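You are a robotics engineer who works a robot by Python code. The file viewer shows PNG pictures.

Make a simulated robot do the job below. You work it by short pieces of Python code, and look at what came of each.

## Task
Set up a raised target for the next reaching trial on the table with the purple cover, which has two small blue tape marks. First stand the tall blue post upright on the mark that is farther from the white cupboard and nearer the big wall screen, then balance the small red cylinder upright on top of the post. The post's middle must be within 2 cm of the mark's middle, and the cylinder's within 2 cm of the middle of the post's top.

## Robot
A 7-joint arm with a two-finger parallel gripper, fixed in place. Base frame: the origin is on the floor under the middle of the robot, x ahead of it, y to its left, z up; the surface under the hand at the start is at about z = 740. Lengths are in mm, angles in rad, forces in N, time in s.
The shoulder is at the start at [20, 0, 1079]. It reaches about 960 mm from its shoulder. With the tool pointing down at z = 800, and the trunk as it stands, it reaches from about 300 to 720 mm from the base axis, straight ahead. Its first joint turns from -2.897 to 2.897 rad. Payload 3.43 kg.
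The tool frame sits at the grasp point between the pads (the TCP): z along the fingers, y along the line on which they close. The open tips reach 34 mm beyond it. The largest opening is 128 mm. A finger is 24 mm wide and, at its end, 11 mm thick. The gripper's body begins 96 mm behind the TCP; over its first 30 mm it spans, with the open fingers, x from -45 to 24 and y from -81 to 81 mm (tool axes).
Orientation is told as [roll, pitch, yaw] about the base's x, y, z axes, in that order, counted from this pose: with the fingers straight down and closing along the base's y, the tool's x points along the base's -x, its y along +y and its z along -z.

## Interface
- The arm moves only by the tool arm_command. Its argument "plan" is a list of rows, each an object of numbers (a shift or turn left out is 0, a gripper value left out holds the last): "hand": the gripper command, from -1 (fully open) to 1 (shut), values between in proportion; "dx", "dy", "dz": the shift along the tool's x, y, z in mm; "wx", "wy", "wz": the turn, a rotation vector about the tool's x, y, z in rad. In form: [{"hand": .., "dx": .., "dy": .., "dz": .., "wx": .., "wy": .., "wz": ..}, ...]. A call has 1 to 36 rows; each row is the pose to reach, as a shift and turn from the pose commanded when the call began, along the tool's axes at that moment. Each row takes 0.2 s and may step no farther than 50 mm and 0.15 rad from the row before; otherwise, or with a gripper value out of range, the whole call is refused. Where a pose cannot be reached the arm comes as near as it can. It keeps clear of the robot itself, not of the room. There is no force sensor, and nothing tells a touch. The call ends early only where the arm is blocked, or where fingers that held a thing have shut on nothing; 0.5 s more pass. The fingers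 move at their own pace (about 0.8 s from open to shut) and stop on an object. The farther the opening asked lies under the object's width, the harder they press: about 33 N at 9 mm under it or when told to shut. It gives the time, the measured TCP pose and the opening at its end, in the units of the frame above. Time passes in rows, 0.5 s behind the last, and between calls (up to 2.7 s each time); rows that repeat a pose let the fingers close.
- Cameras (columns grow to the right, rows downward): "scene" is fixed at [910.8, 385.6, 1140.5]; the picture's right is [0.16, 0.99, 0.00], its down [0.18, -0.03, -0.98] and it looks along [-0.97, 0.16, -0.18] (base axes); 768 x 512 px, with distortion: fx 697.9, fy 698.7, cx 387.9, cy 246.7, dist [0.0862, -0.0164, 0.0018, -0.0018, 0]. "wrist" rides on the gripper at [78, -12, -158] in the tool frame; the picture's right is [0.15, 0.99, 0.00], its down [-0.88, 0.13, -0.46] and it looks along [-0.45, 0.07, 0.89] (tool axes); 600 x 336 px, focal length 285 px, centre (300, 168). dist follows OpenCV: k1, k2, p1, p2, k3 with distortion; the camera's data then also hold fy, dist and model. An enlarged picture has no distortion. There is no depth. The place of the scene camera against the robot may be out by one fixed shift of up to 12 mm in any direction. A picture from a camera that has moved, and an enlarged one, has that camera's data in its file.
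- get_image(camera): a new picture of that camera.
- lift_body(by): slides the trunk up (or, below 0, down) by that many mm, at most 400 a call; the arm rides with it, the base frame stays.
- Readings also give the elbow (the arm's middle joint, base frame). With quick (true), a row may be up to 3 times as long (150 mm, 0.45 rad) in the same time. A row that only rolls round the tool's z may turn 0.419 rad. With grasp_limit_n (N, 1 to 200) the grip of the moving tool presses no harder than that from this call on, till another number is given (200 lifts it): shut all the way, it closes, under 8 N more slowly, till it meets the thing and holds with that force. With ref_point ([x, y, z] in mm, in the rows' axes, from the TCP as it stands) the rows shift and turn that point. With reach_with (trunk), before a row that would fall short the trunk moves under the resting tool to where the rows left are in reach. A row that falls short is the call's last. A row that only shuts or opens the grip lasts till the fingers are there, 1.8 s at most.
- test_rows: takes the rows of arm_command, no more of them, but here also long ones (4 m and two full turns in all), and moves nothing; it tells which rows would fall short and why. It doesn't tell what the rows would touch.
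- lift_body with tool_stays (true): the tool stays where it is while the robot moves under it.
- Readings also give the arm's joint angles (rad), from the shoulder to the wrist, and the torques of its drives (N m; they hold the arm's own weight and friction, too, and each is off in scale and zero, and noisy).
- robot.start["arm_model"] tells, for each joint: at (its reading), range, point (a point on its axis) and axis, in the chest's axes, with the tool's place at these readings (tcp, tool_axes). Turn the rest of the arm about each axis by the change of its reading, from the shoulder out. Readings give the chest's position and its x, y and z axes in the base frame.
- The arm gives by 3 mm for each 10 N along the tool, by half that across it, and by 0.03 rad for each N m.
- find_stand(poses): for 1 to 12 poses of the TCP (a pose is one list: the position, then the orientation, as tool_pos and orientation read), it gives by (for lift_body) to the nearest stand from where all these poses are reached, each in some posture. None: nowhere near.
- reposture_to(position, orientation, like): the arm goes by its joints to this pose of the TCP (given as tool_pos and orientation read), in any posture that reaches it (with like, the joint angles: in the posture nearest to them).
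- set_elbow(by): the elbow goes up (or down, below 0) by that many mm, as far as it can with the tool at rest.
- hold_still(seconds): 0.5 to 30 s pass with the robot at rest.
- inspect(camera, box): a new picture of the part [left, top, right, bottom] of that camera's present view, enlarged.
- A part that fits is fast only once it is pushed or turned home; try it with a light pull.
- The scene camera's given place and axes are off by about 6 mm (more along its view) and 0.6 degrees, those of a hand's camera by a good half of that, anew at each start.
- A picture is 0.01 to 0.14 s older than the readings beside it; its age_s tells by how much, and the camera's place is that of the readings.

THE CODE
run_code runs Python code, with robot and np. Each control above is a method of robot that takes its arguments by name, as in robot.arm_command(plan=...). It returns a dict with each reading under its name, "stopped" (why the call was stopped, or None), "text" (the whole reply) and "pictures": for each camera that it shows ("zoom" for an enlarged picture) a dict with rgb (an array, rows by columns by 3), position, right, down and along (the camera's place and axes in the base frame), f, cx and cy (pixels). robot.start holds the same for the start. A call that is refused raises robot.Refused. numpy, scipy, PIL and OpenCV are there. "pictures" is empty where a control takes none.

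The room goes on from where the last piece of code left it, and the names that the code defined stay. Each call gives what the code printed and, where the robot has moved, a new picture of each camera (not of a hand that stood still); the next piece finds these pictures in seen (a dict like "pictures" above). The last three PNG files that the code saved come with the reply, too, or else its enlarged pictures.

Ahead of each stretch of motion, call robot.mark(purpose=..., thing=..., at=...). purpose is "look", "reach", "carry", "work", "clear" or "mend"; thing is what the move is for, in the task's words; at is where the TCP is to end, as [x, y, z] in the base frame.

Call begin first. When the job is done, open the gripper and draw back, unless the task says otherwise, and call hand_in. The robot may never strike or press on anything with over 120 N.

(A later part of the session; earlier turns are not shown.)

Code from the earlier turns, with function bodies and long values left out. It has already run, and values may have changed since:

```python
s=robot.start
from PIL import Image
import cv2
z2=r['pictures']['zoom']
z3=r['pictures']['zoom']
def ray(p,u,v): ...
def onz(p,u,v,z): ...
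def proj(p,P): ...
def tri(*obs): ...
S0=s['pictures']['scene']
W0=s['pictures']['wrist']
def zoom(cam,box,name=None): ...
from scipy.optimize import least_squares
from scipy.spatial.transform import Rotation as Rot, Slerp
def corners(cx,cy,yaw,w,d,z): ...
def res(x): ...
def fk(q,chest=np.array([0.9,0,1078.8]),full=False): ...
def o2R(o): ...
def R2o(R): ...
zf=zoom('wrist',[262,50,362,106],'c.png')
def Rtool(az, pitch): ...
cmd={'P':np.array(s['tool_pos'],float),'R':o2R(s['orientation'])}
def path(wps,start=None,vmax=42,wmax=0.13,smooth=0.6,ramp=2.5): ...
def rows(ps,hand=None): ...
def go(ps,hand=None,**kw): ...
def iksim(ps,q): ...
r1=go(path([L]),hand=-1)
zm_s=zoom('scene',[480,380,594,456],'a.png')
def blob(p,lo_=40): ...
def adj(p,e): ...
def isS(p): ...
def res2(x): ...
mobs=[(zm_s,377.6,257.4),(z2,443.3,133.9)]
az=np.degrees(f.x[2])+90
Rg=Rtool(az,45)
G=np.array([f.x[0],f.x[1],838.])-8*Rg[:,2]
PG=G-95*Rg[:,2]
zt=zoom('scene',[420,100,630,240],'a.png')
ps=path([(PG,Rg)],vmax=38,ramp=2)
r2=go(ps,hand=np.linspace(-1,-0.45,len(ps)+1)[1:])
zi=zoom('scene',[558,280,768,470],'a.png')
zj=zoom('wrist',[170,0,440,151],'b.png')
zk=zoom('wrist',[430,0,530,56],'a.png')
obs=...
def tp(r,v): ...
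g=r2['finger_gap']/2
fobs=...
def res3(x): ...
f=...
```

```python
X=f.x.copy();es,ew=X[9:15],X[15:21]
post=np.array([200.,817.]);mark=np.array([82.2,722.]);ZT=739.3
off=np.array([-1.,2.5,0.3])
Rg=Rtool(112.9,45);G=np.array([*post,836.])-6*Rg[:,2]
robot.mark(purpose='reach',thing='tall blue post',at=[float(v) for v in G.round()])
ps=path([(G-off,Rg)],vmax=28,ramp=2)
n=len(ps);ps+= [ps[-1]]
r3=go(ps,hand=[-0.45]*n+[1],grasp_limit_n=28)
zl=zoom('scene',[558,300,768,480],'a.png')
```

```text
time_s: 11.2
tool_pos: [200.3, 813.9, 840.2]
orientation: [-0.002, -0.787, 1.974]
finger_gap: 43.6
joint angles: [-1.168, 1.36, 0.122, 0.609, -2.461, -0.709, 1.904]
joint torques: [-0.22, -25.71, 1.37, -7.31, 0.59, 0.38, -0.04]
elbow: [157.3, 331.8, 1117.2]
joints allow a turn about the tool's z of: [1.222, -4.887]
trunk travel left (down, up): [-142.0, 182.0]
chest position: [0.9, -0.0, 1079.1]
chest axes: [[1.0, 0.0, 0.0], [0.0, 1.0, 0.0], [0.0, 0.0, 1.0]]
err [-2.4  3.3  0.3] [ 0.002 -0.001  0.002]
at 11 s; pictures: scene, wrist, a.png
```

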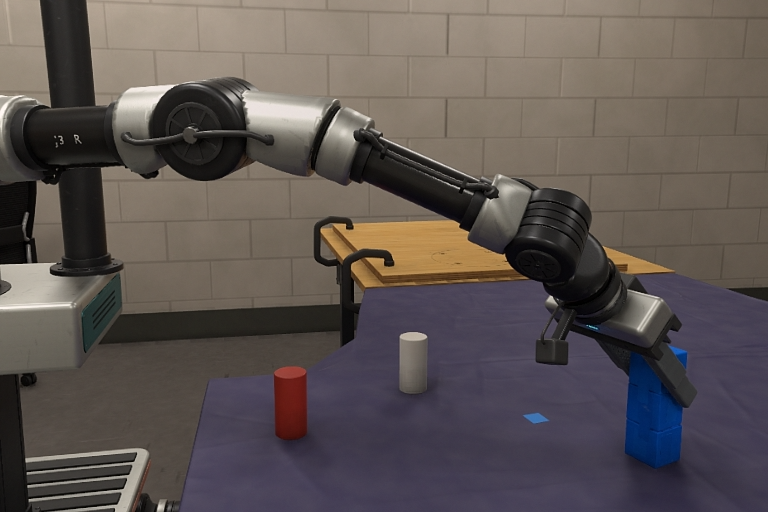

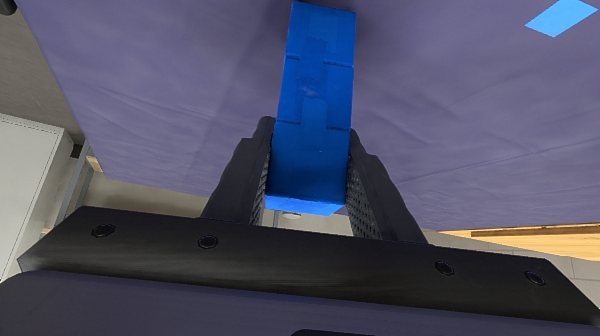

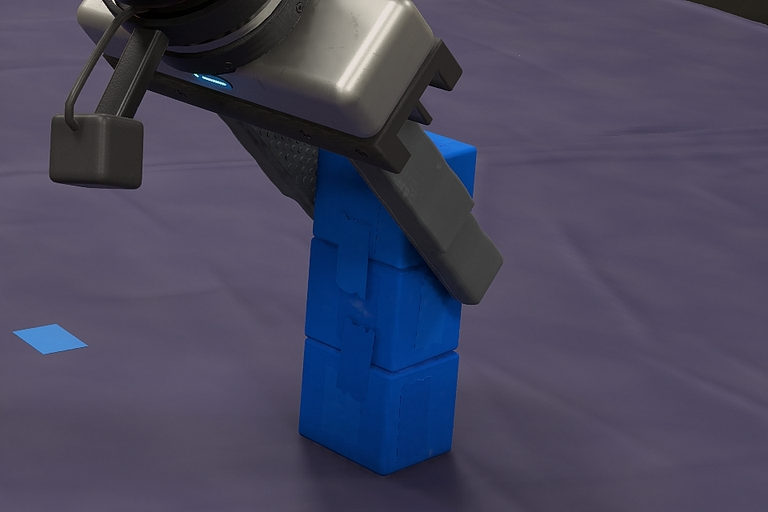

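```python
for t in (0,1):
    print({k:proj(adj(zl,es),v)[0].round(0) for k,v in corners(*X[:5],X[5]+t*X[6]).items()})
Pg=cmd['P'].copy();d=np.array([*(mark-post),0.])
Pp=Pg+d
robot.mark(purpose='carry',thing='tall blue post',at=[float(v) for v in (Pp+off).round()])
ps=path([(Pg+[0,0,35]+0.05*d,Rg,28),(Pp+[0,0,42]-0.12*d,Rg,36),(Pp+[0,0,18],Rg,24)],ramp=2)
r4=go(ps)
zm=zoom('scene',[440,280,650,450],'a.png')
zn=zoom('wrist',[220,0,420,112],'b.png')
```

```text
{'--': array([296., 434.]), '-+': array([362., 409.]), '++': array([449., 448.]), '+-': array([382., 476.])}
{'--': array([316., 137.]), '-+': array([384., 119.]), '++': array([474., 147.]), '+-': array([406., 167.])}
time_s: 13.5
tool_pos: [82.1, 719.4, 859.3]
orientation: [-0.002, -0.789, 1.974]
finger_gap: 43.7
joint angles: [-1.054, 0.963, 0.428, 1.487, -2.222, -0.215, 1.513]
joint torques: [0.39, -20.23, 3.93, -5.6, 0.22, 0.0, -0.08]
elbow: [161.0, 281.3, 1257.4]
joints allow a turn about the tool's z of: [1.745, -5.061]
trunk travel left (down, up): [-142.0, 182.0]
chest position: [0.9, -0.0, 1079.1]
chest axes: [[1.0, 0.0, 0.0], [0.0, 1.0, 0.0], [0.0, 0.0, 1.0]]
err [-2.8  3.8  1.4] [0.004 0.    0.002]
at 14 s; pictures: scene, wrist, a.png, b.png
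```

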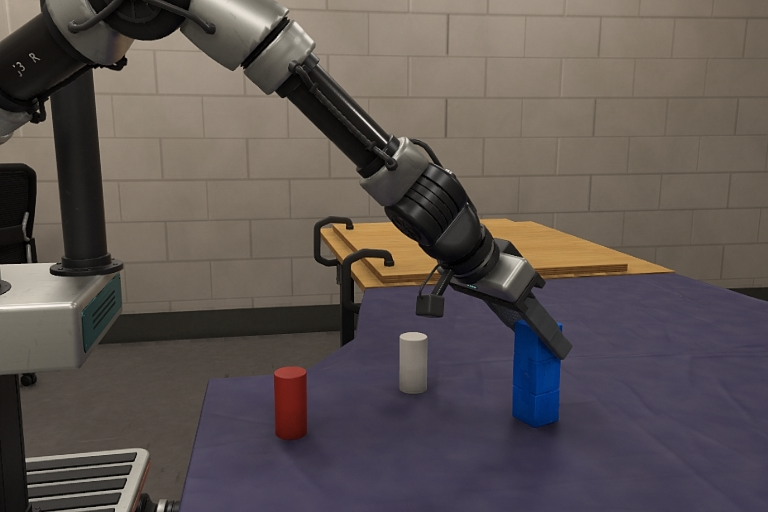

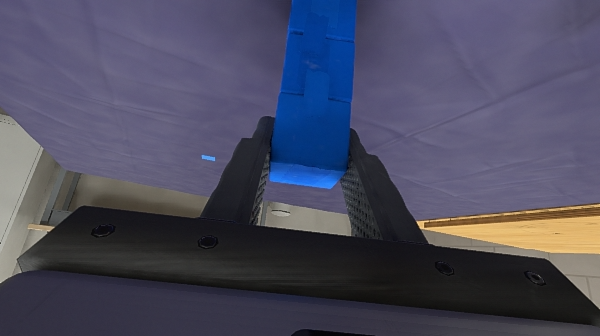

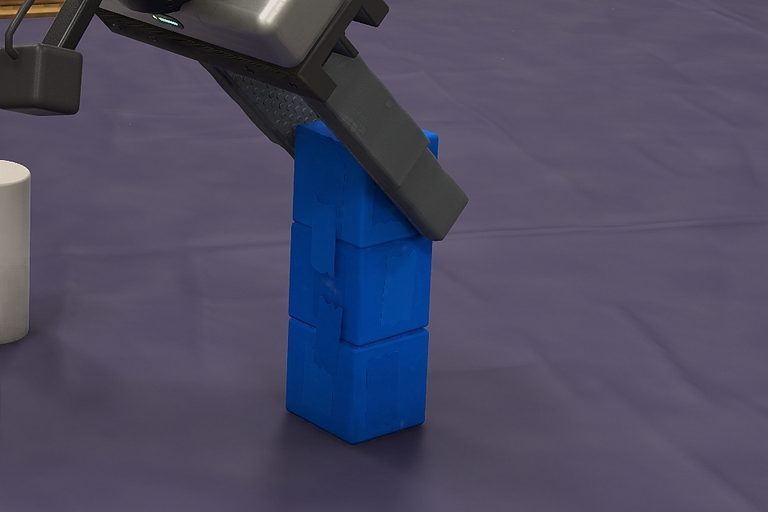

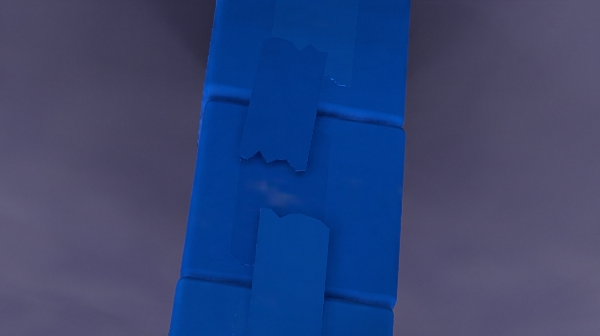

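```python
zo=zoom('scene',[455,310,635,430],'a.png')
zp=zoom('wrist',[140,0,490,196],'b.png')
for p in (zm,zo,zp):
  for t in (0,1):
    print({k:proj(adj(p,es if isS(p) else ew),v)[0].round(0) for k,v in corners(*mark,*X[2:5],X[5]+t*X[6]).items()})
```

```text
{'--': array([287., 409.]), '-+': array([358., 387.]), '++': array([427., 421.]), '+-': array([355., 444.])}
{'--': array([298., 126.]), '-+': array([370., 111.]), '++': array([441., 135.]), '+-': array([368., 151.])}
{'--': array([247., 450.]), '-+': array([347., 420.]), '++': array([445., 468.]), '+-': array([343., 500.])}
{'--': array([262.,  51.]), '-+': array([364.,  30.]), '++': array([465.,  63.]), '+-': array([361.,  86.])}
{'--': array([377., -17.]), '-+': array([351.,  63.]), '++': array([264.,  49.]), '+-': array([272., -34.])}
{'--': array([362., 293.]), '-+': array([334., 324.]), '++': array([229., 311.]), '+-': array([229., 276.])}
at 14 s; pictures: a.png, b.png
```

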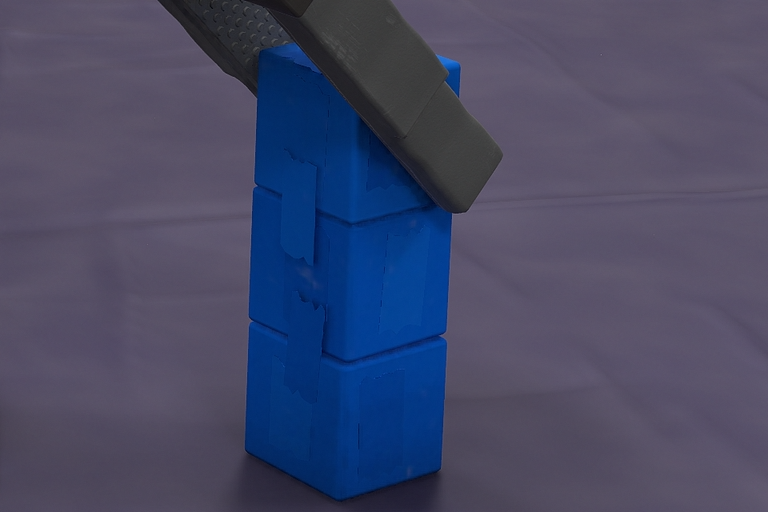

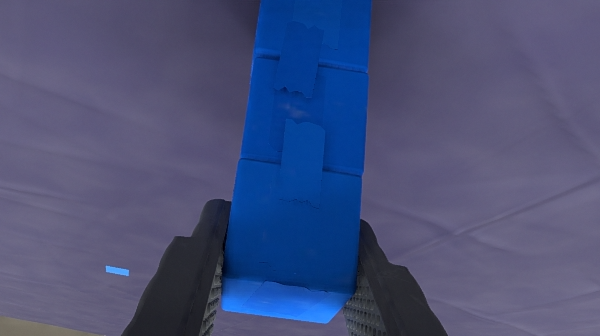

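```python
print(r3['pictures'].keys(),r4['pictures'].keys())
if r4['pictures']:
    Image.fromarray(np.vstack([r3['pictures']['wrist']['rgb'],r4['pictures']['wrist']['rgb']])).save('a.png')
def redmask(p):
    im=p['rgb'].astype(int);m=((im[...,0]>im[...,2]*1.6+5)&(im[...,0]>im[...,1]*1.8)).astype(np.uint8)
    n,l,st,ce=cv2.connectedComponentsWithStats(m);i=1+np.argmax(st[1:,4]);return (l==i)
dirs=np.stack([np.cos(np.linspace(0,2*np.pi,24,endpoint=False)),np.sin(np.linspace(0,2*np.pi,24,endpoint=False))])
def support(p):
    v,u=np.nonzero(redmask(p));return (np.stack([u,v],1)@dirs).max(0)
th=np.linspace(0,2*np.pi,120)
def cylpts(x): return np.vstack([np.stack([x[0]+x[2]*np.cos(th),x[1]+x[2]*np.sin(th),np.full(120,z)],1) for z in (x[3],x[3]+x[4])])
zr=zoom('scene',[225,358,357,446])
cv=[(p,support(p)) for p in (zr,zf)]
def resc(x): return np.concatenate([((proj(adj(p,es if isS(p) else ew),cylpts(x))@dirs).max(0)-sp)/p['f']*np.linalg.norm(np.array([x[0],x[1],780])-p['position']) for p,sp in cv])
fc=least_squares(resc,[70,403,19,740,80]);print(fc.x.round(1),np.abs(fc.fun).max())
```

```text
dict_keys([]) dict_keys([])
[ 73.  401.6  19.8 738.6  79.7] 1.5341474439468241
at 14 s; pictures: 038_zoom.png
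```

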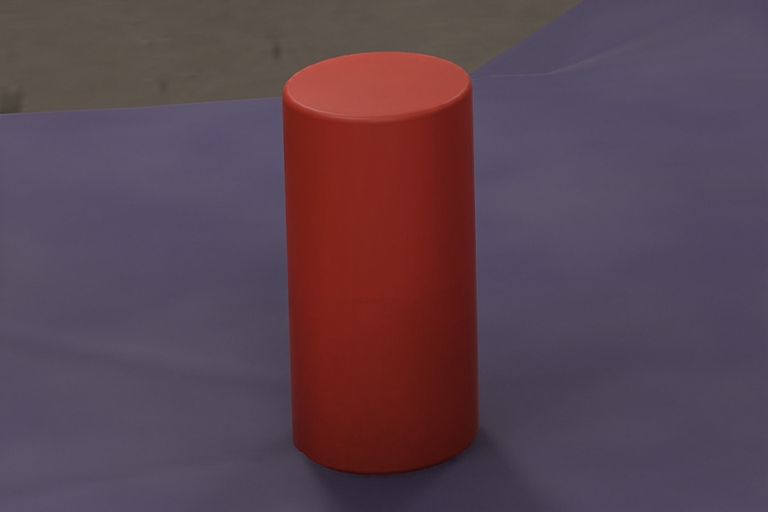

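```python
cyl=fc.x[:2].copy()
print('body',tri((S0,83,311),(W0,122,68)),tri((S0,83,352),(W0,141,66)))
Rc=Rtool(88,70);C=np.array([*cyl,800.])-8*Rc[:,2]
off=np.array([-2.,3.,0.6])
P0=cmd['P'].copy()
PC=C-85*Rc[:,2]
wps=[(P0-75*Rg[:,2]+[0,0,15],Rg,32),(np.array([80,470,945.]),Rtool(93,65)),(PC-off,Rc,34)]
ps=path(wps,ramp=2);print(len(ps),robot.test_rows(plan=rows(ps+[(C,Rc),(C+[0,0,100],Rc),(np.array([83,560,970.]),Rc),(np.array([83,720,970.]),Rc),(np.array([83,720,938.]),Rc)]))['text'])
print(np.array([np.r_[p,p+R@[78,-12,-158]] for p,R in ps+[(C,Rc)]]).round(0))
print(iksim(ps+[(C,Rc)],r4['joint angles']).round(2))
```

```text
body (array([ 69.9, 172.4, 916.9]), [5.2, 5.2]) (array([ 74.1, 170.6, 869.3]), [5.4, 5.4])
13 would fall short: row 9, 10, 11, 12, 15, 16, 17, 18 (row 9: the arm would meet the robot's body; short by 21.0 mm and 0.035 rad; another posture of the arm reaches the last pose; with reach_with the robot looks for a place from which the rows are in reach)
[[  87.  711.  864.  163.  562.  921.]
 [  92.  698.  883.  168.  549.  940.]
 [ 100.  679.  907.  175.  530.  964.]
 [ 102.  652.  924.  174.  503.  986.]
 [  99.  614.  931.  159.  464. 1003.]
 [  93.  573.  935.  142.  425. 1018.]
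 [  88.  531.  939.  125.  387. 1034.]
 [  83.  491.  942.  108.  351. 1046.]
 [  79.  456.  935.   97.  320. 1047.]
 [  77.  426.  920.   91.  293. 1035.]
 [  76.  396.  903.   86.  266. 1022.]
 [  74.  374.  891.   83.  246. 1012.]
 [  74.  367.  887.   81.  239. 1009.]
 [  73.  399.  808.   80.  271.  929.]]
[[-1.04  0.94  0.43  1.52 -2.22 -0.21  1.51]
 [-1.01  0.88  0.44  1.57 -2.22 -0.23  1.51]
 [-0.97  0.8   0.45  1.64 -2.21 -0.25  1.52]
 [-0.97  0.71  0.43  1.74 -2.2  -0.25  1.56]
 [-1.02  0.59  0.36  1.86 -2.2  -0.24  1.66]
 [-1.13  0.47  0.24  1.98 -2.25 -0.24  1.82]
 [-1.29  0.37  0.07  2.08 -2.35 -0.25  2.03]
 [-1.46  0.29 -0.09  2.18 -2.51 -0.27  2.28]
 [-1.56  0.24 -0.19  2.26 -2.6  -0.27  2.43]
 [-1.57  0.21 -0.19  2.35 -2.6  -0.22  2.44]
 [-1.55  0.2  -0.16  2.43 -2.56 -0.17  2.42]
 [-1.51  0.2  -0.12  2.49 -2.52 -0.13  2.39]
 [-1.48  0.2  -0.09  2.51 -2.5  -0.11  2.37]
 [-1.19  0.52  0.25  2.42 -2.64  0.14  2.48]]
at 14 s; pictures: scene, wrist
```

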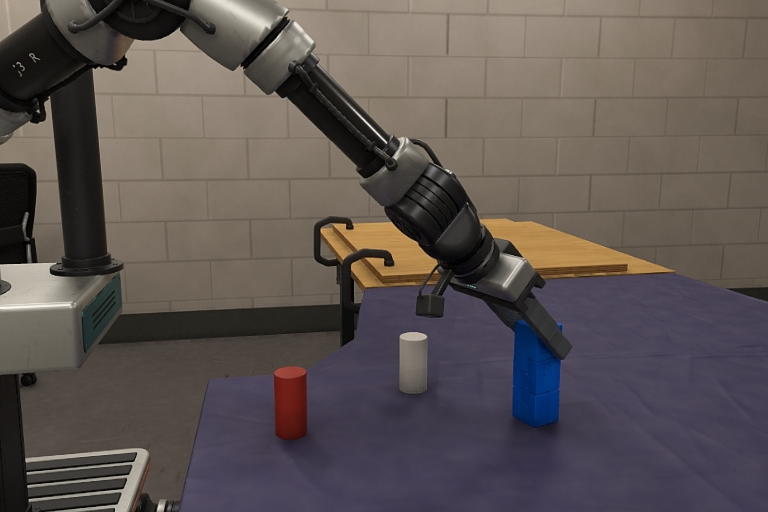

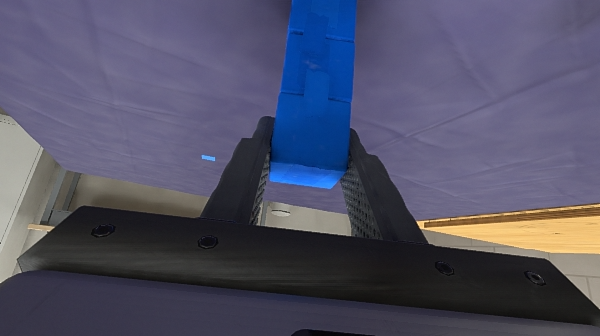

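```python
def plan_c(az,pitch,azp=None):
    Rc=Rtool(az,pitch);C=np.array([*cyl,800.])-8*Rc[:,2];PC=C+[0,12,80]
    Rm=Slerp([0,1],Rot.from_matrix([Rg,Rc]))(0.8).as_matrix()
    wps=[(P0-75*Rg[:,2]+[0,0,15],Rg,32),(np.array([85,480,935.]),Rm),(PC-off,Rc,34)]
    Rp=Rtool(azp or az,pitch)
    ps=path(wps,ramp=2)
    return ps,[(C,Rc),(C+[0,20,80],Rc),(np.array([83,560,970.]),Rp),(np.array([83,720,970.]),Rp),(np.array([83,720,938.]),Rp)]
for az_,p_ in [(88,78),(88,84),(105,70),(113,70),(113,76),(125,72),(70,72),(100,78)]:
    a,b=plan_c(az_,p_)
    print(az_,p_,len(a),robot.test_rows(plan=rows(a+b))['text'])
```

```text
88 78 12 would fall short: row 9, 10, 11, 12, 13, 14, 15, 16 (row 9: the arm would meet the robot's body; short by 32.0 mm and 0.07 rad; another posture of the arm reaches the last pose; with reach_with the robot looks for a place from which the rows are in reach)
88 84 13 would fall short: row 9, 10, 11, 12, 13, 14, 15, 16, 17, 18 (row 9: the arm would meet the robot's body; short by 11.0 mm and 0.035 rad; another posture of the arm reaches the last pose; with reach_with the robot looks for a place from which the rows are in reach)
105 70 12 every row is in reach
113 70 12 every row is in reach
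113 76 12 every row is in reach
125 72 12 every row is in reach
70 72 13 would fall short: row 9, 10, 11, 12, 13, 14, 15, 16, 17, 18 (row 9: the arm would meet the robot's body; short by 33.0 mm and 0.122 rad; another posture of the arm reaches the last pose; with reach_with the robot looks for a place from which the rows are in reach)
100 78 12 would fall short: row 10, 11, 12, 14, 15, 16, 17 (row 10: the arm would meet the robot's body; short by 29.0 mm and 0.052 rad; another posture of the arm reaches the last pose; with reach_with the robot looks for a place from which the rows are in reach)
at 14 s; pictures: scene, wrist
```

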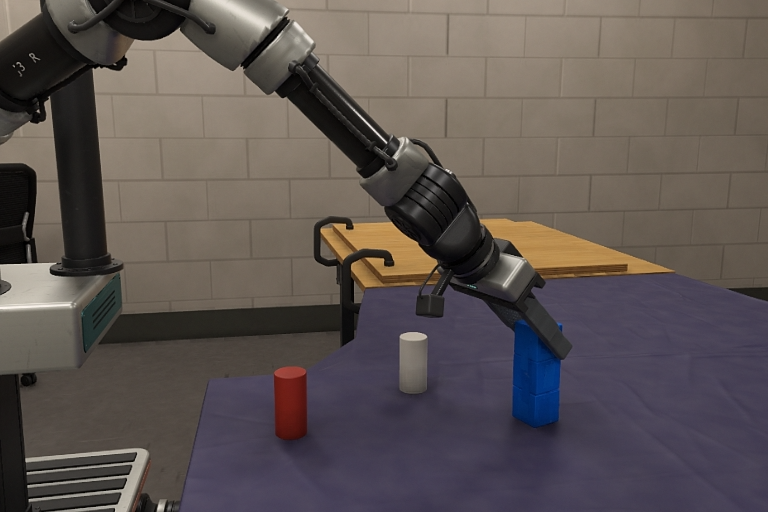

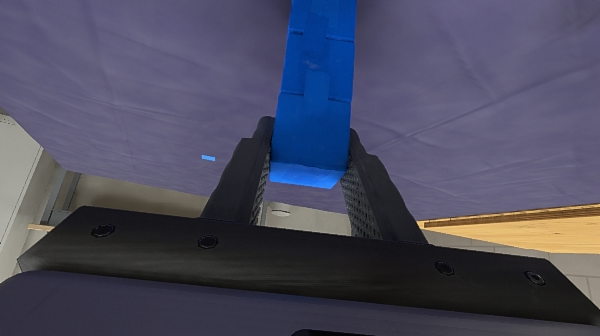

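```python
Rc=Rtool(118,70);C=np.array([*cyl,798.])-8*Rc[:,2];PC=C+[0,6,78]
B=P0-70*Rg[:,2]+[0,0,12]
a=[(P0,Rg)]+path([(B,Rg,32)],ramp=1.5)
b=path([(np.array([88,480,925.]),Rtool(117,65)),(PC-off,Rc,34)],start=(B,Rg),ramp=2)
t=robot.test_rows(plan=rows(a+b+[(C,Rc),(C+[0,20,80],Rc),(np.array([83,560,970.]),Rc),(np.array([83,720,970.]),Rc),(np.array([83,720,934.]),Rc)]))['text'];print(t)
if t.startswith('every'):
    robot.mark(purpose='clear',thing='tall blue post',at=[float(v) for v in (B+off).round()])
    r5=go(a,hand=-0.35)
    if not r5['stopped']:
        robot.mark(purpose='reach',thing='small red cylinder',at=[float(v) for v in C.round()])
        r6=go(b,hand=-0.35,grasp_limit_n=200)
```

```text
every row is in reach
time_s: 15.4
tool_pos: [102.8, 671.2, 921.0]
orientation: [-0.002, -0.789, 1.974]
finger_gap: 85.9
joint angles: [-0.948, 0.77, 0.461, 1.669, -2.222, -0.262, 1.524]
joint torques: [-0.51, -19.13, 3.12, -5.46, 0.15, -0.13, 0.05]
elbow: [163.4, 234.4, 1316.4]
joints allow a turn about the tool's z of: [1.745, -5.061]
trunk travel left (down, up): [-142.0, 182.0]
chest position: [0.9, -0.0, 1079.0]
chest axes: [[1.0, 0.0, 0.0], [0.0, 1.0, 0.0], [0.0, 0.0, 1.0]]
err [-1.3  1.2  1.6] [0.004 0.    0.002]
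time_s: 17.9
tool_pos: [74.5, 404.8, 883.6]
orientation: [-0.003, -0.351, 2.064]
finger_gap: 85.9
joint angles: [-1.14, 0.316, 0.162, 2.337, -2.457, -0.304, 1.731]
joint torques: [-0.34, -11.89, 0.68, -4.83, 0.08, 0.03, -0.01]
elbow: [74.6, 135.5, 1408.2]
joints allow a turn about the tool's z of: [1.047, -5.061]
trunk travel left (down, up): [-142.0, 182.0]
chest position: [0.9, -0.0, 1078.9]
chest axes: [[1.0, 0.0, 0.0001], [0.0, 1.0, 0.0], [-0.0001, 0.0, 1.0]]
err [-1.8  2.7  0.7] [ 0.003 -0.002  0.003]
at 18 s; pictures: scene, wrist
```

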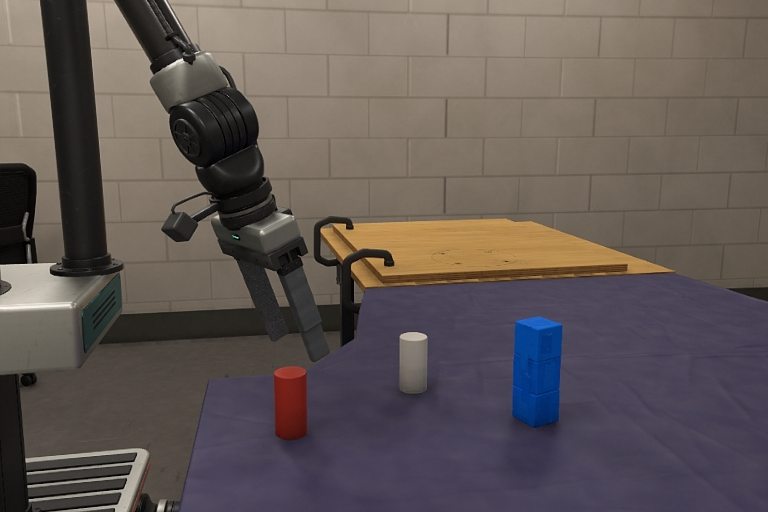

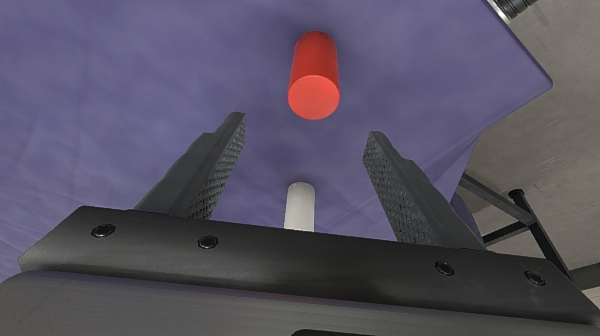

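```python
zq=zoom('wrist',[215,20,415,132],'a.png')
cv.append((zq,support(zq)))
fc=least_squares(resc,[70,403,19,740,80]);print(fc.x.round(1),np.abs(fc.fun).max(),fc.fun[-24:].round(1))
zs=zoom('scene',[447,310,627,432],'b.png')
for t in (0,1):
    print({k:proj(adj(zs,es),v)[0].round(0) for k,v in corners(*mark,*X[2:5],X[5]+t*X[6]).items()})
```

```text
[ 74.4 402.5  19.6 739.2  79.5] 2.6777599883206262 [ 2.5  2.3  2.   1.6  0.9  0.3 -0.3 -1.  -1.6 -2.  -2.4 -2.7 -2.6 -1.7 -1.3 -0.8 -0.3  0.2  1.1  1.4  1.7  2.1  2.2  2.2]
{'--': array([282., 443.]), '-+': array([381., 413.]), '++': array([477., 460.]), '+-': array([377., 492.])}
{'--': array([297.,  50.]), '-+': array([397.,  29.]), '++': array([497.,  62.]), '+-': array([395.,  85.])}
at 18 s; pictures: a.png, b.png
```

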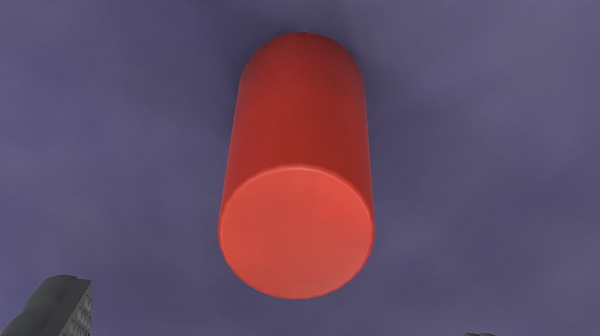

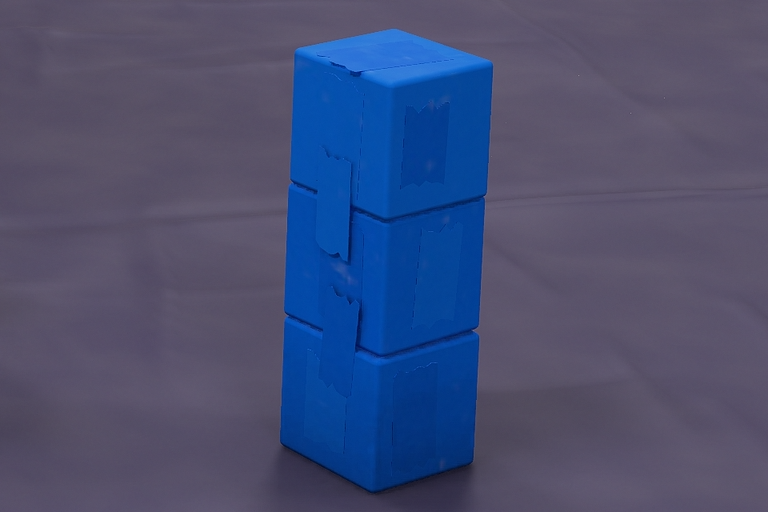

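```python
cyl=np.array([76.2,403.2])
C=np.array([*cyl,790.])-10*Rc[:,2]
robot.mark(purpose='reach',thing='small red cylinder',at=[float(v) for v in C.round()])
ps=path([(C-off,Rc)],vmax=28,ramp=2);n=len(ps);ps+=[ps[-1]]
r7=go(ps,hand=[-0.35]*n+[1])
zu=zoom('scene',[200,325,385,448],'a.png')
zv=zoom('wrist',[170,30,460,192],'b.png')
```

```text
time_s: 20.5
tool_pos: [79.4, 399.3, 799.5]
orientation: [-0.003, -0.351, 2.064]
finger_gap: 38.7
joint angles: [-0.859, 0.607, 0.457, 2.344, -2.281, -0.002, 1.431]
joint torques: [-0.02, -13.22, 2.45, -2.84, 0.04, -0.06, -0.02]
elbow: [162.3, 184.9, 1356.9]
joints allow a turn about the tool's z of: [6.283, -4.887]
trunk travel left (down, up): [-142.0, 182.0]
chest position: [0.9, -0.0, 1078.9]
chest axes: [[1.0, 0.0, 0.0], [0.0, 1.0, 0.0], [0.0, 0.0, 1.0]]
err [-0.4  2.1  0.7] [ 0.003 -0.002  0.003]
at 21 s; pictures: scene, wrist, a.png, b.png
```

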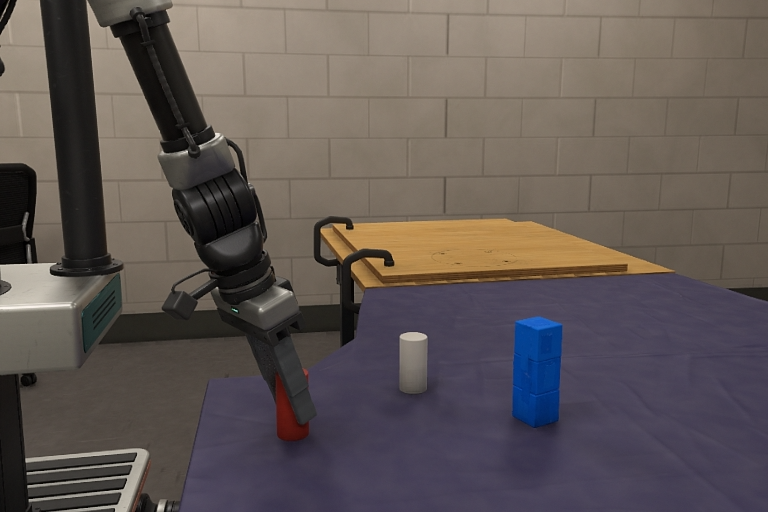

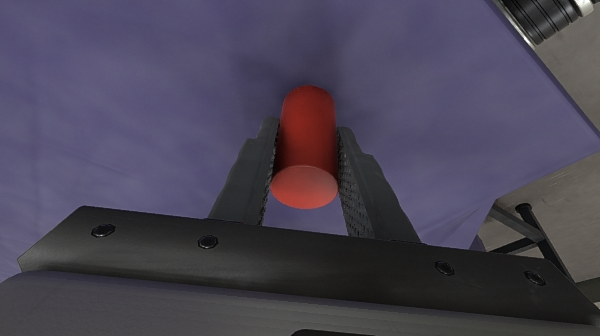

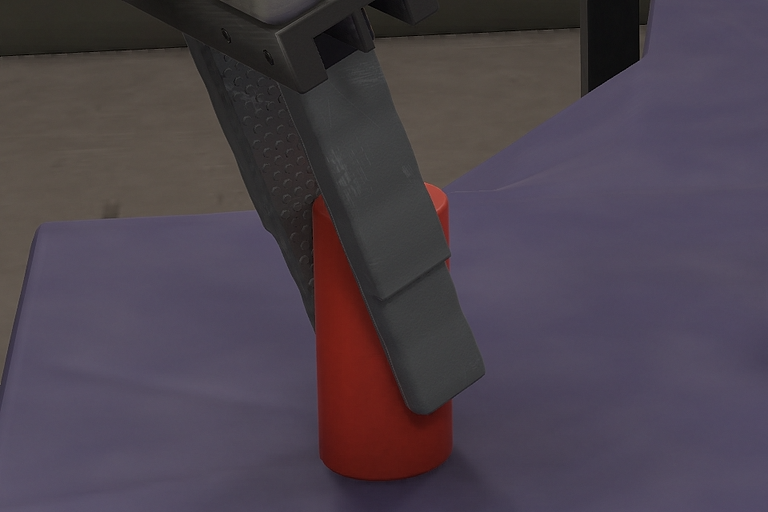

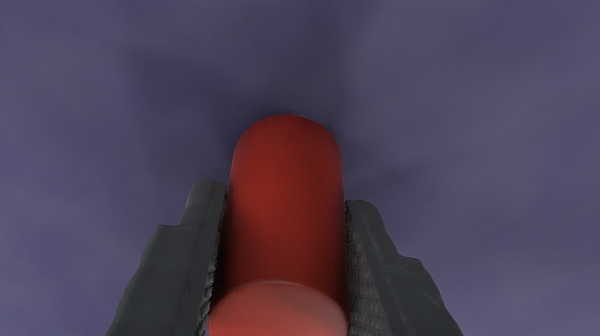

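```python
W7=seen['wrist']
Pc=cmd['P'].copy();T=Pc+np.array([6.5,316.5,130.3])
ps=path([(Pc+[0,8,75],Rc,34),(Pc+[3,170,175],Rc,42),(T+[0,-25,50],Rc,38),(T+[0,0,30],Rc,22)],ramp=2.2)
t=robot.test_rows(plan=rows(ps+[(T,Rc)]))['text'];print(len(ps),t)
if t.startswith('every'):
    robot.mark(purpose='carry',thing='small red cylinder',at=[float(v) for v in (T+off).round()])
    r8=go(ps)
    zw=zoom('scene',[440,215,650,355],'a.png')
    zx=zoom('wrist',[130,15,490,217],'b.png')
```

```text
14 every row is in reach
time_s: 23.8
tool_pos: [84.0, 716.6, 960.1]
orientation: [-0.003, -0.351, 2.064]
finger_gap: 38.7
joint angles: [-1.621, 0.944, -0.459, 0.988, -2.466, -1.061, 2.19]
joint torques: [-0.6, -22.37, -2.25, -7.2, 0.39, 0.18, -0.04]
elbow: [19.2, 310.2, 1262.2]
joints allow a turn about the tool's z of: [0.873, -5.236]
trunk travel left (down, up): [-142.0, 182.0]
chest position: [-0.9, -0.3, 1077.9]
chest axes: [[1.0, 0.0, 0.0], [0.0, 1.0, 0.0], [0.0, 0.0, 1.0]]
err [-2.3  2.9  1. ] [ 0.003 -0.002  0.003]
at 24 s; pictures: scene, wrist, a.png, b.png
```

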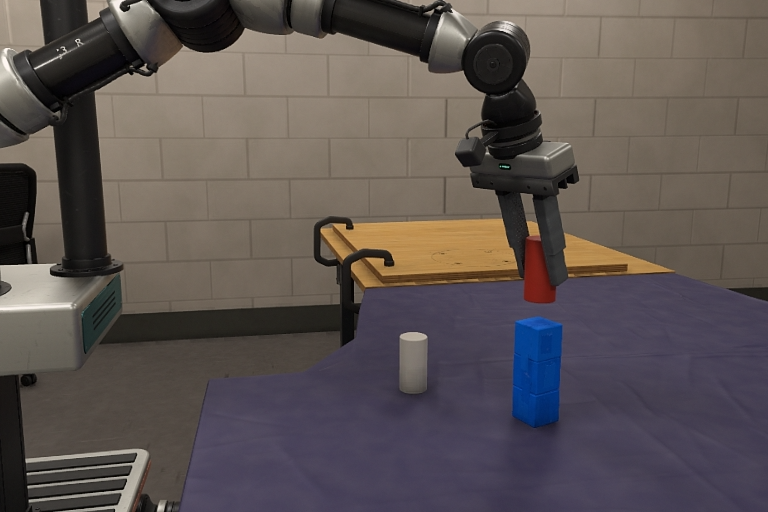

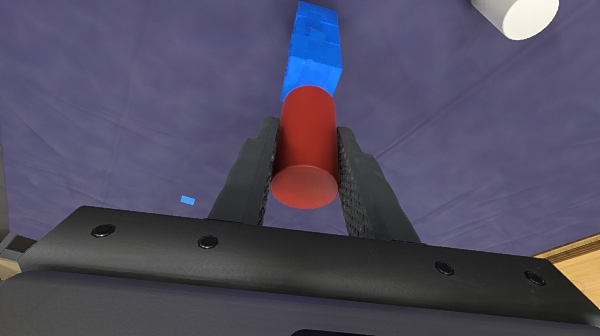

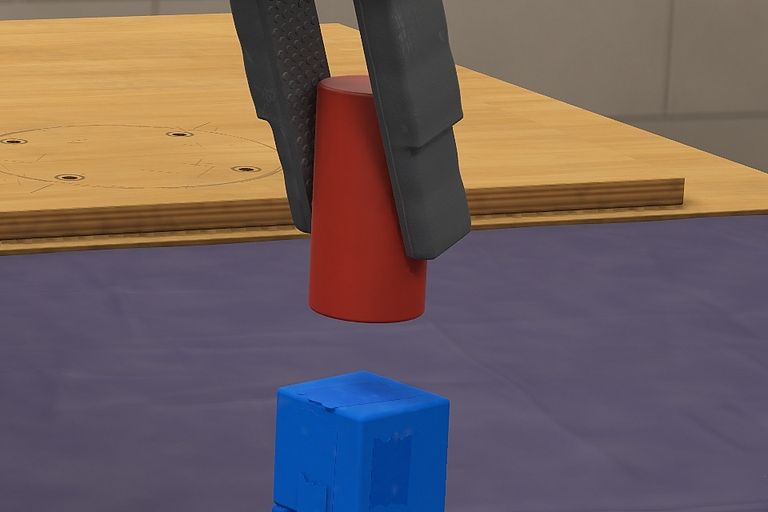

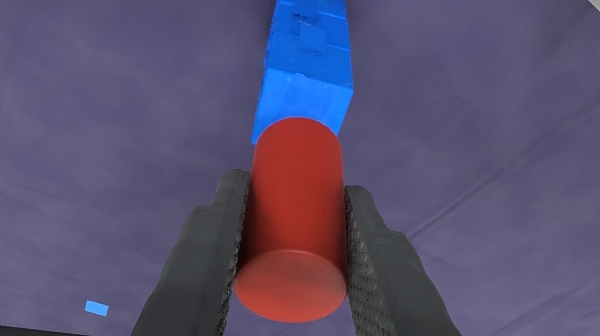

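```python
pob=[(zw,'--',1,277,388),(zw,'-+',1,365,371),(zw,'++',1,450,399),(zw,'+-',1,362,418),
(zx,'+-',1,265,68),(zx,'--',1,355,89),(zx,'++',1,251,143),
(zs,'--',1,294,49),(zs,'-+',1,395,28),(zs,'++',1,494,61),(zs,'--',0,279,443),(zs,'+-',0,373,493),(zs,'++',0,474,461)]
def resp(x):
    o=[]
    for p,k,t,u,v in pob:
        P=corners(x[0],x[1],x[2],X[3],X[4],x[3]-(1-t)*X[6])[k]
        o+=list((proj(adj(p,es if isS(p) else ew),P)[0]-[u,v])/p['f']*np.linalg.norm(P-p['position']))
    return np.array(o)
fp=least_squares(resp,[82,722,.4,869]);print('post',fp.x.round(2),fp.fun.round(1))
def redmask(p):
    im=p['rgb'].astype(int);m=((im[...,0]>im[...,2]*1.6+5)&(im[...,0]>im[...,1]*1.7)&(im[...,1]<im[...,2]*1.35+12)).astype(np.uint8)
    m=cv2.morphologyEx(m,cv2.MORPH_OPEN,cv2.getStructuringElement(cv2.MORPH_ELLIPSE,(7,7)))
    n,l,st,ce=cv2.connectedComponentsWithStats(m);i=1+np.argmax(st[1:,4]);return (l==i)
cv=[(p,support(p)) for p in (zw,zx)]
use=np.ones(48,bool);use[[0,17,18,19,20,21,22,23]]=False
fc=least_squares(lambda x:resc(x)[use],[82,722,19.7,900,80],loss='soft_l1');print('cyl',fc.x.round(1),fc.fun.round(1))
```

```text
post [ 84.08 720.5    0.4  869.8 ] [ 0.   0.  -0.1 -0.4  0.4 -0.1  0.1  0.2  1.3 -0.8 -0.1 -0.6  0.3  0.1  0.1 -0.   0.1 -0.   0.2  0.1  0.3 -0.   0.5 -0.2  0.3 -0.3]
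cyl [ 84.1 720.8  19.1 901.6  79.3] [ 0.3  0.2  0.1 -0.1 -0.3 -0.4 -0.7 -0.9 -1.1 -1.3 -1.5 -1.5 -1.7 -1.2 -0.8 -0.3 -0.1  0.6  0.3  0.4  0.3  0.1  0.5 -0.  -0.1  0.1 -0.4 -0.5 -0.5
 -0.4  0.1  0.6  0.5  0.7  0.9  0.7  0.8  0.8  0.  -0.2]
at 24 s; pictures: none, as the robot has not moved
```

```python
T2=cmd['P']+[0.3,-0.3,-31.5]
r9=go(path([(T2,Rc)],vmax=11,ramp=2))
zy=zoom('scene',[460,250,620,357],'a.png')
zz=zoom('wrist',[130,15,490,217],'b.png')
cv=[(p,support(p)) for p in (zy,zz)]
fc=least_squares(lambda x:resc(x)[use],[82,722,19.7,870,80],loss='soft_l1');print('cyl',fc.x.round(1))
```

```text
time_s: 25.3
tool_pos: [84.2, 716.0, 930.0]
orientation: [-0.003, -0.351, 2.065]
finger_gap: 38.7
joint angles: [-1.623, 0.974, -0.45, 1.021, -2.443, -1.005, 2.159]
joint torques: [0.65, -21.64, -2.01, -6.09, 0.2, 0.2, -0.06]
elbow: [17.9, 316.9, 1253.1]
joints allow a turn about the tool's z of: [0.873, -5.236]
trunk travel left (down, up): [-142.0, 182.0]
chest position: [-0.9, -0.4, 1077.9]
chest axes: [[1.0, 0.0, 0.0], [0.0, 1.0, 0.0001], [0.0, -0.0001, 1.0]]
err [-2.4  2.6  2.4] [ 0.003 -0.002  0.004]
cyl [ 84.3 721.7  19.  871.6  79.7]
at 25 s; pictures: scene, wrist, a.png, b.png
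```

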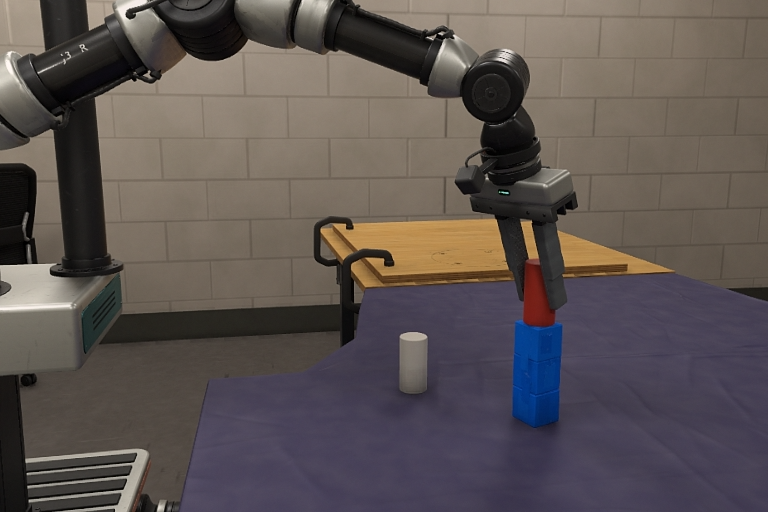

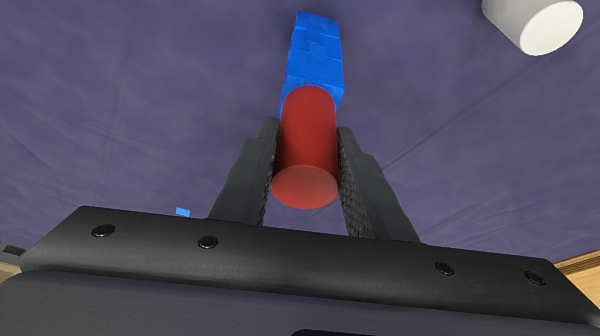

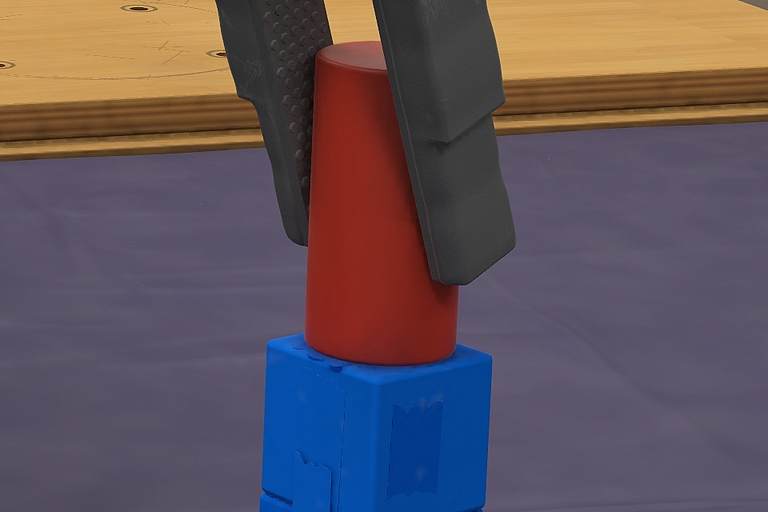

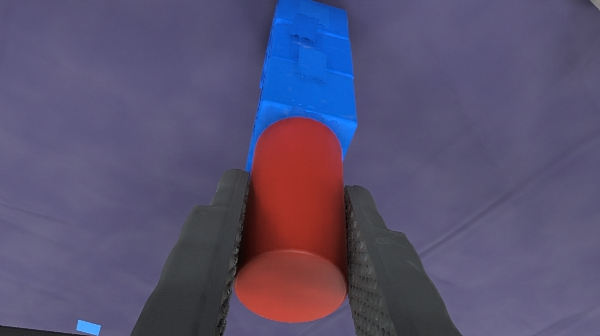

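```python
Q=cmd['P'].copy();back=-np.array([np.cos(np.radians(118)),np.sin(np.radians(118)),0])
E=Q+back*120+[0,0,125]
ps=[(Q,Rc)]+path([(Q+back*35+[0,0,65],Rc,28),(E,Rc,38)],ramp=2)
t=robot.test_rows(plan=rows(ps))['text'];print(len(ps),t)
if t.startswith('every'):
    robot.mark(purpose='clear',thing='small red cylinder',at=[float(v) for v in (E+off).round()])
    r10=go(ps,hand=[-0.5]+[-1]*(len(ps)-1))
```

```text
9 every row is in reach
time_s: 28.3
tool_pos: [142.0, 610.2, 1053.2]
orientation: [-0.002, -0.352, 2.062]
finger_gap: 128.1
joint angles: [-1.627, 0.59, -0.541, 1.365, -2.508, -1.094, 2.023]
joint torques: [0.1, -17.33, -2.33, -7.21, 0.25, 0.09, 0.01]
elbow: [26.6, 226.1, 1361.9]
joints allow a turn about the tool's z of: [1.047, -5.236]
trunk travel left (down, up): [-142.0, 182.0]
chest position: [-0.9, -0.3, 1077.8]
chest axes: [[1.0, 0.0, 0.0], [0.0, 1.0, 0.0], [0.0, 0.0, 1.0]]
err [-0.9  2.8  0.6] [ 0.003 -0.     0.002]
at 28 s; pictures: scene, wrist
```

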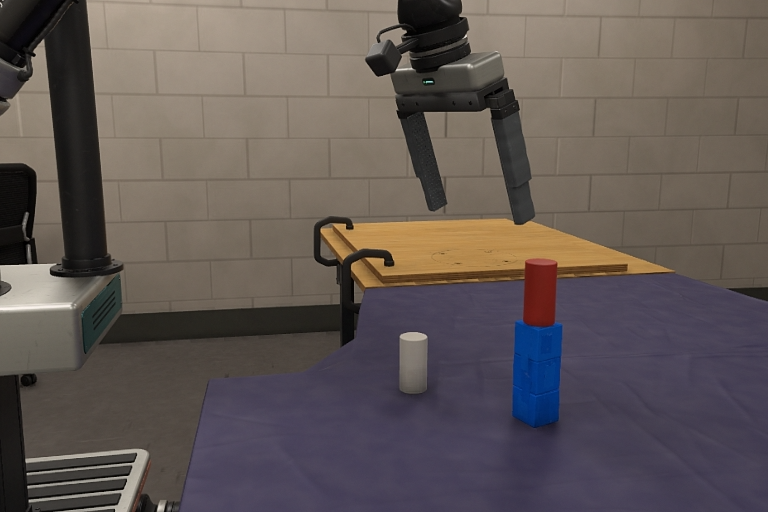

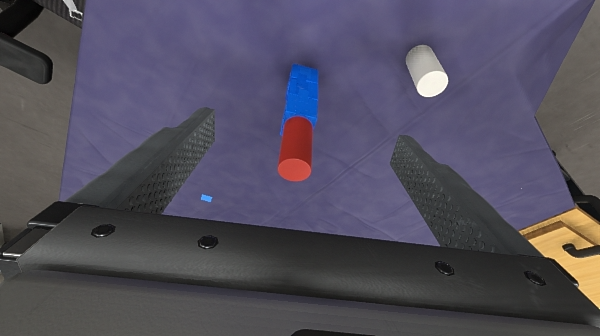

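```python
e1=zoom('scene',[400,250,676,434],'a.png');e2=zoom('wrist',[180,55,420,190],'b.png')
cv=[(p,support(p)) for p in (e1,e2)]
fc=least_squares(resc,[82,722,19.7,870,80],loss='soft_l1');print('cyl',fc.x.round(1),'post',fp.x.round(1),'mark',mark)
for p in (e1,e2): print({k:proj(adj(p,es if isS(p) else ew),v)[0].round(0) for k,v in corners(*fp.x[:3],X[3],X[4],fp.x[3]-X[6]).items()})
```

```text
cyl [ 85.3 720.1  19.1 872.   78.8] post [ 84.1 720.5   0.4 869.8] mark [ 82.2 722. ]
{'--': array([313., 460.]), '-+': array([379., 441.]), '++': array([443., 472.]), '+-': array([376., 493.])}
{'--': array([346.,  37.]), '-+': array([330.,  92.]), '++': array([270.,  79.]), '+-': array([283.,  22.])}
at 28 s; pictures: a.png, b.png
```

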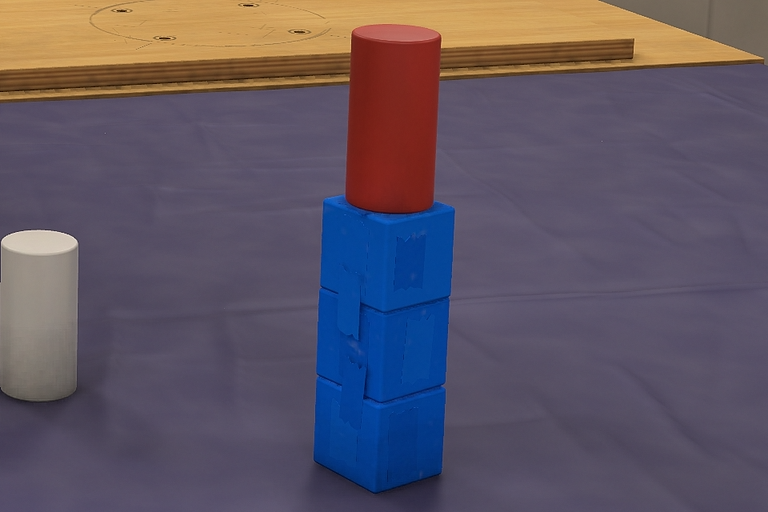

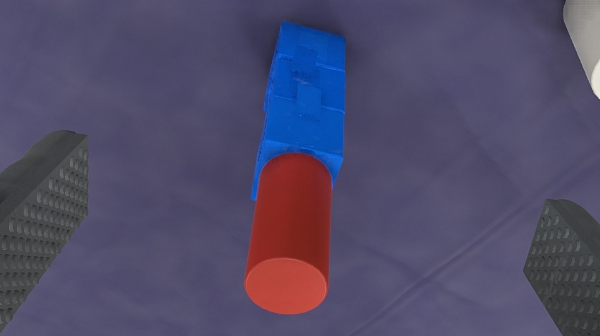

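Request:
hand_in()

```text
Handed in.
```

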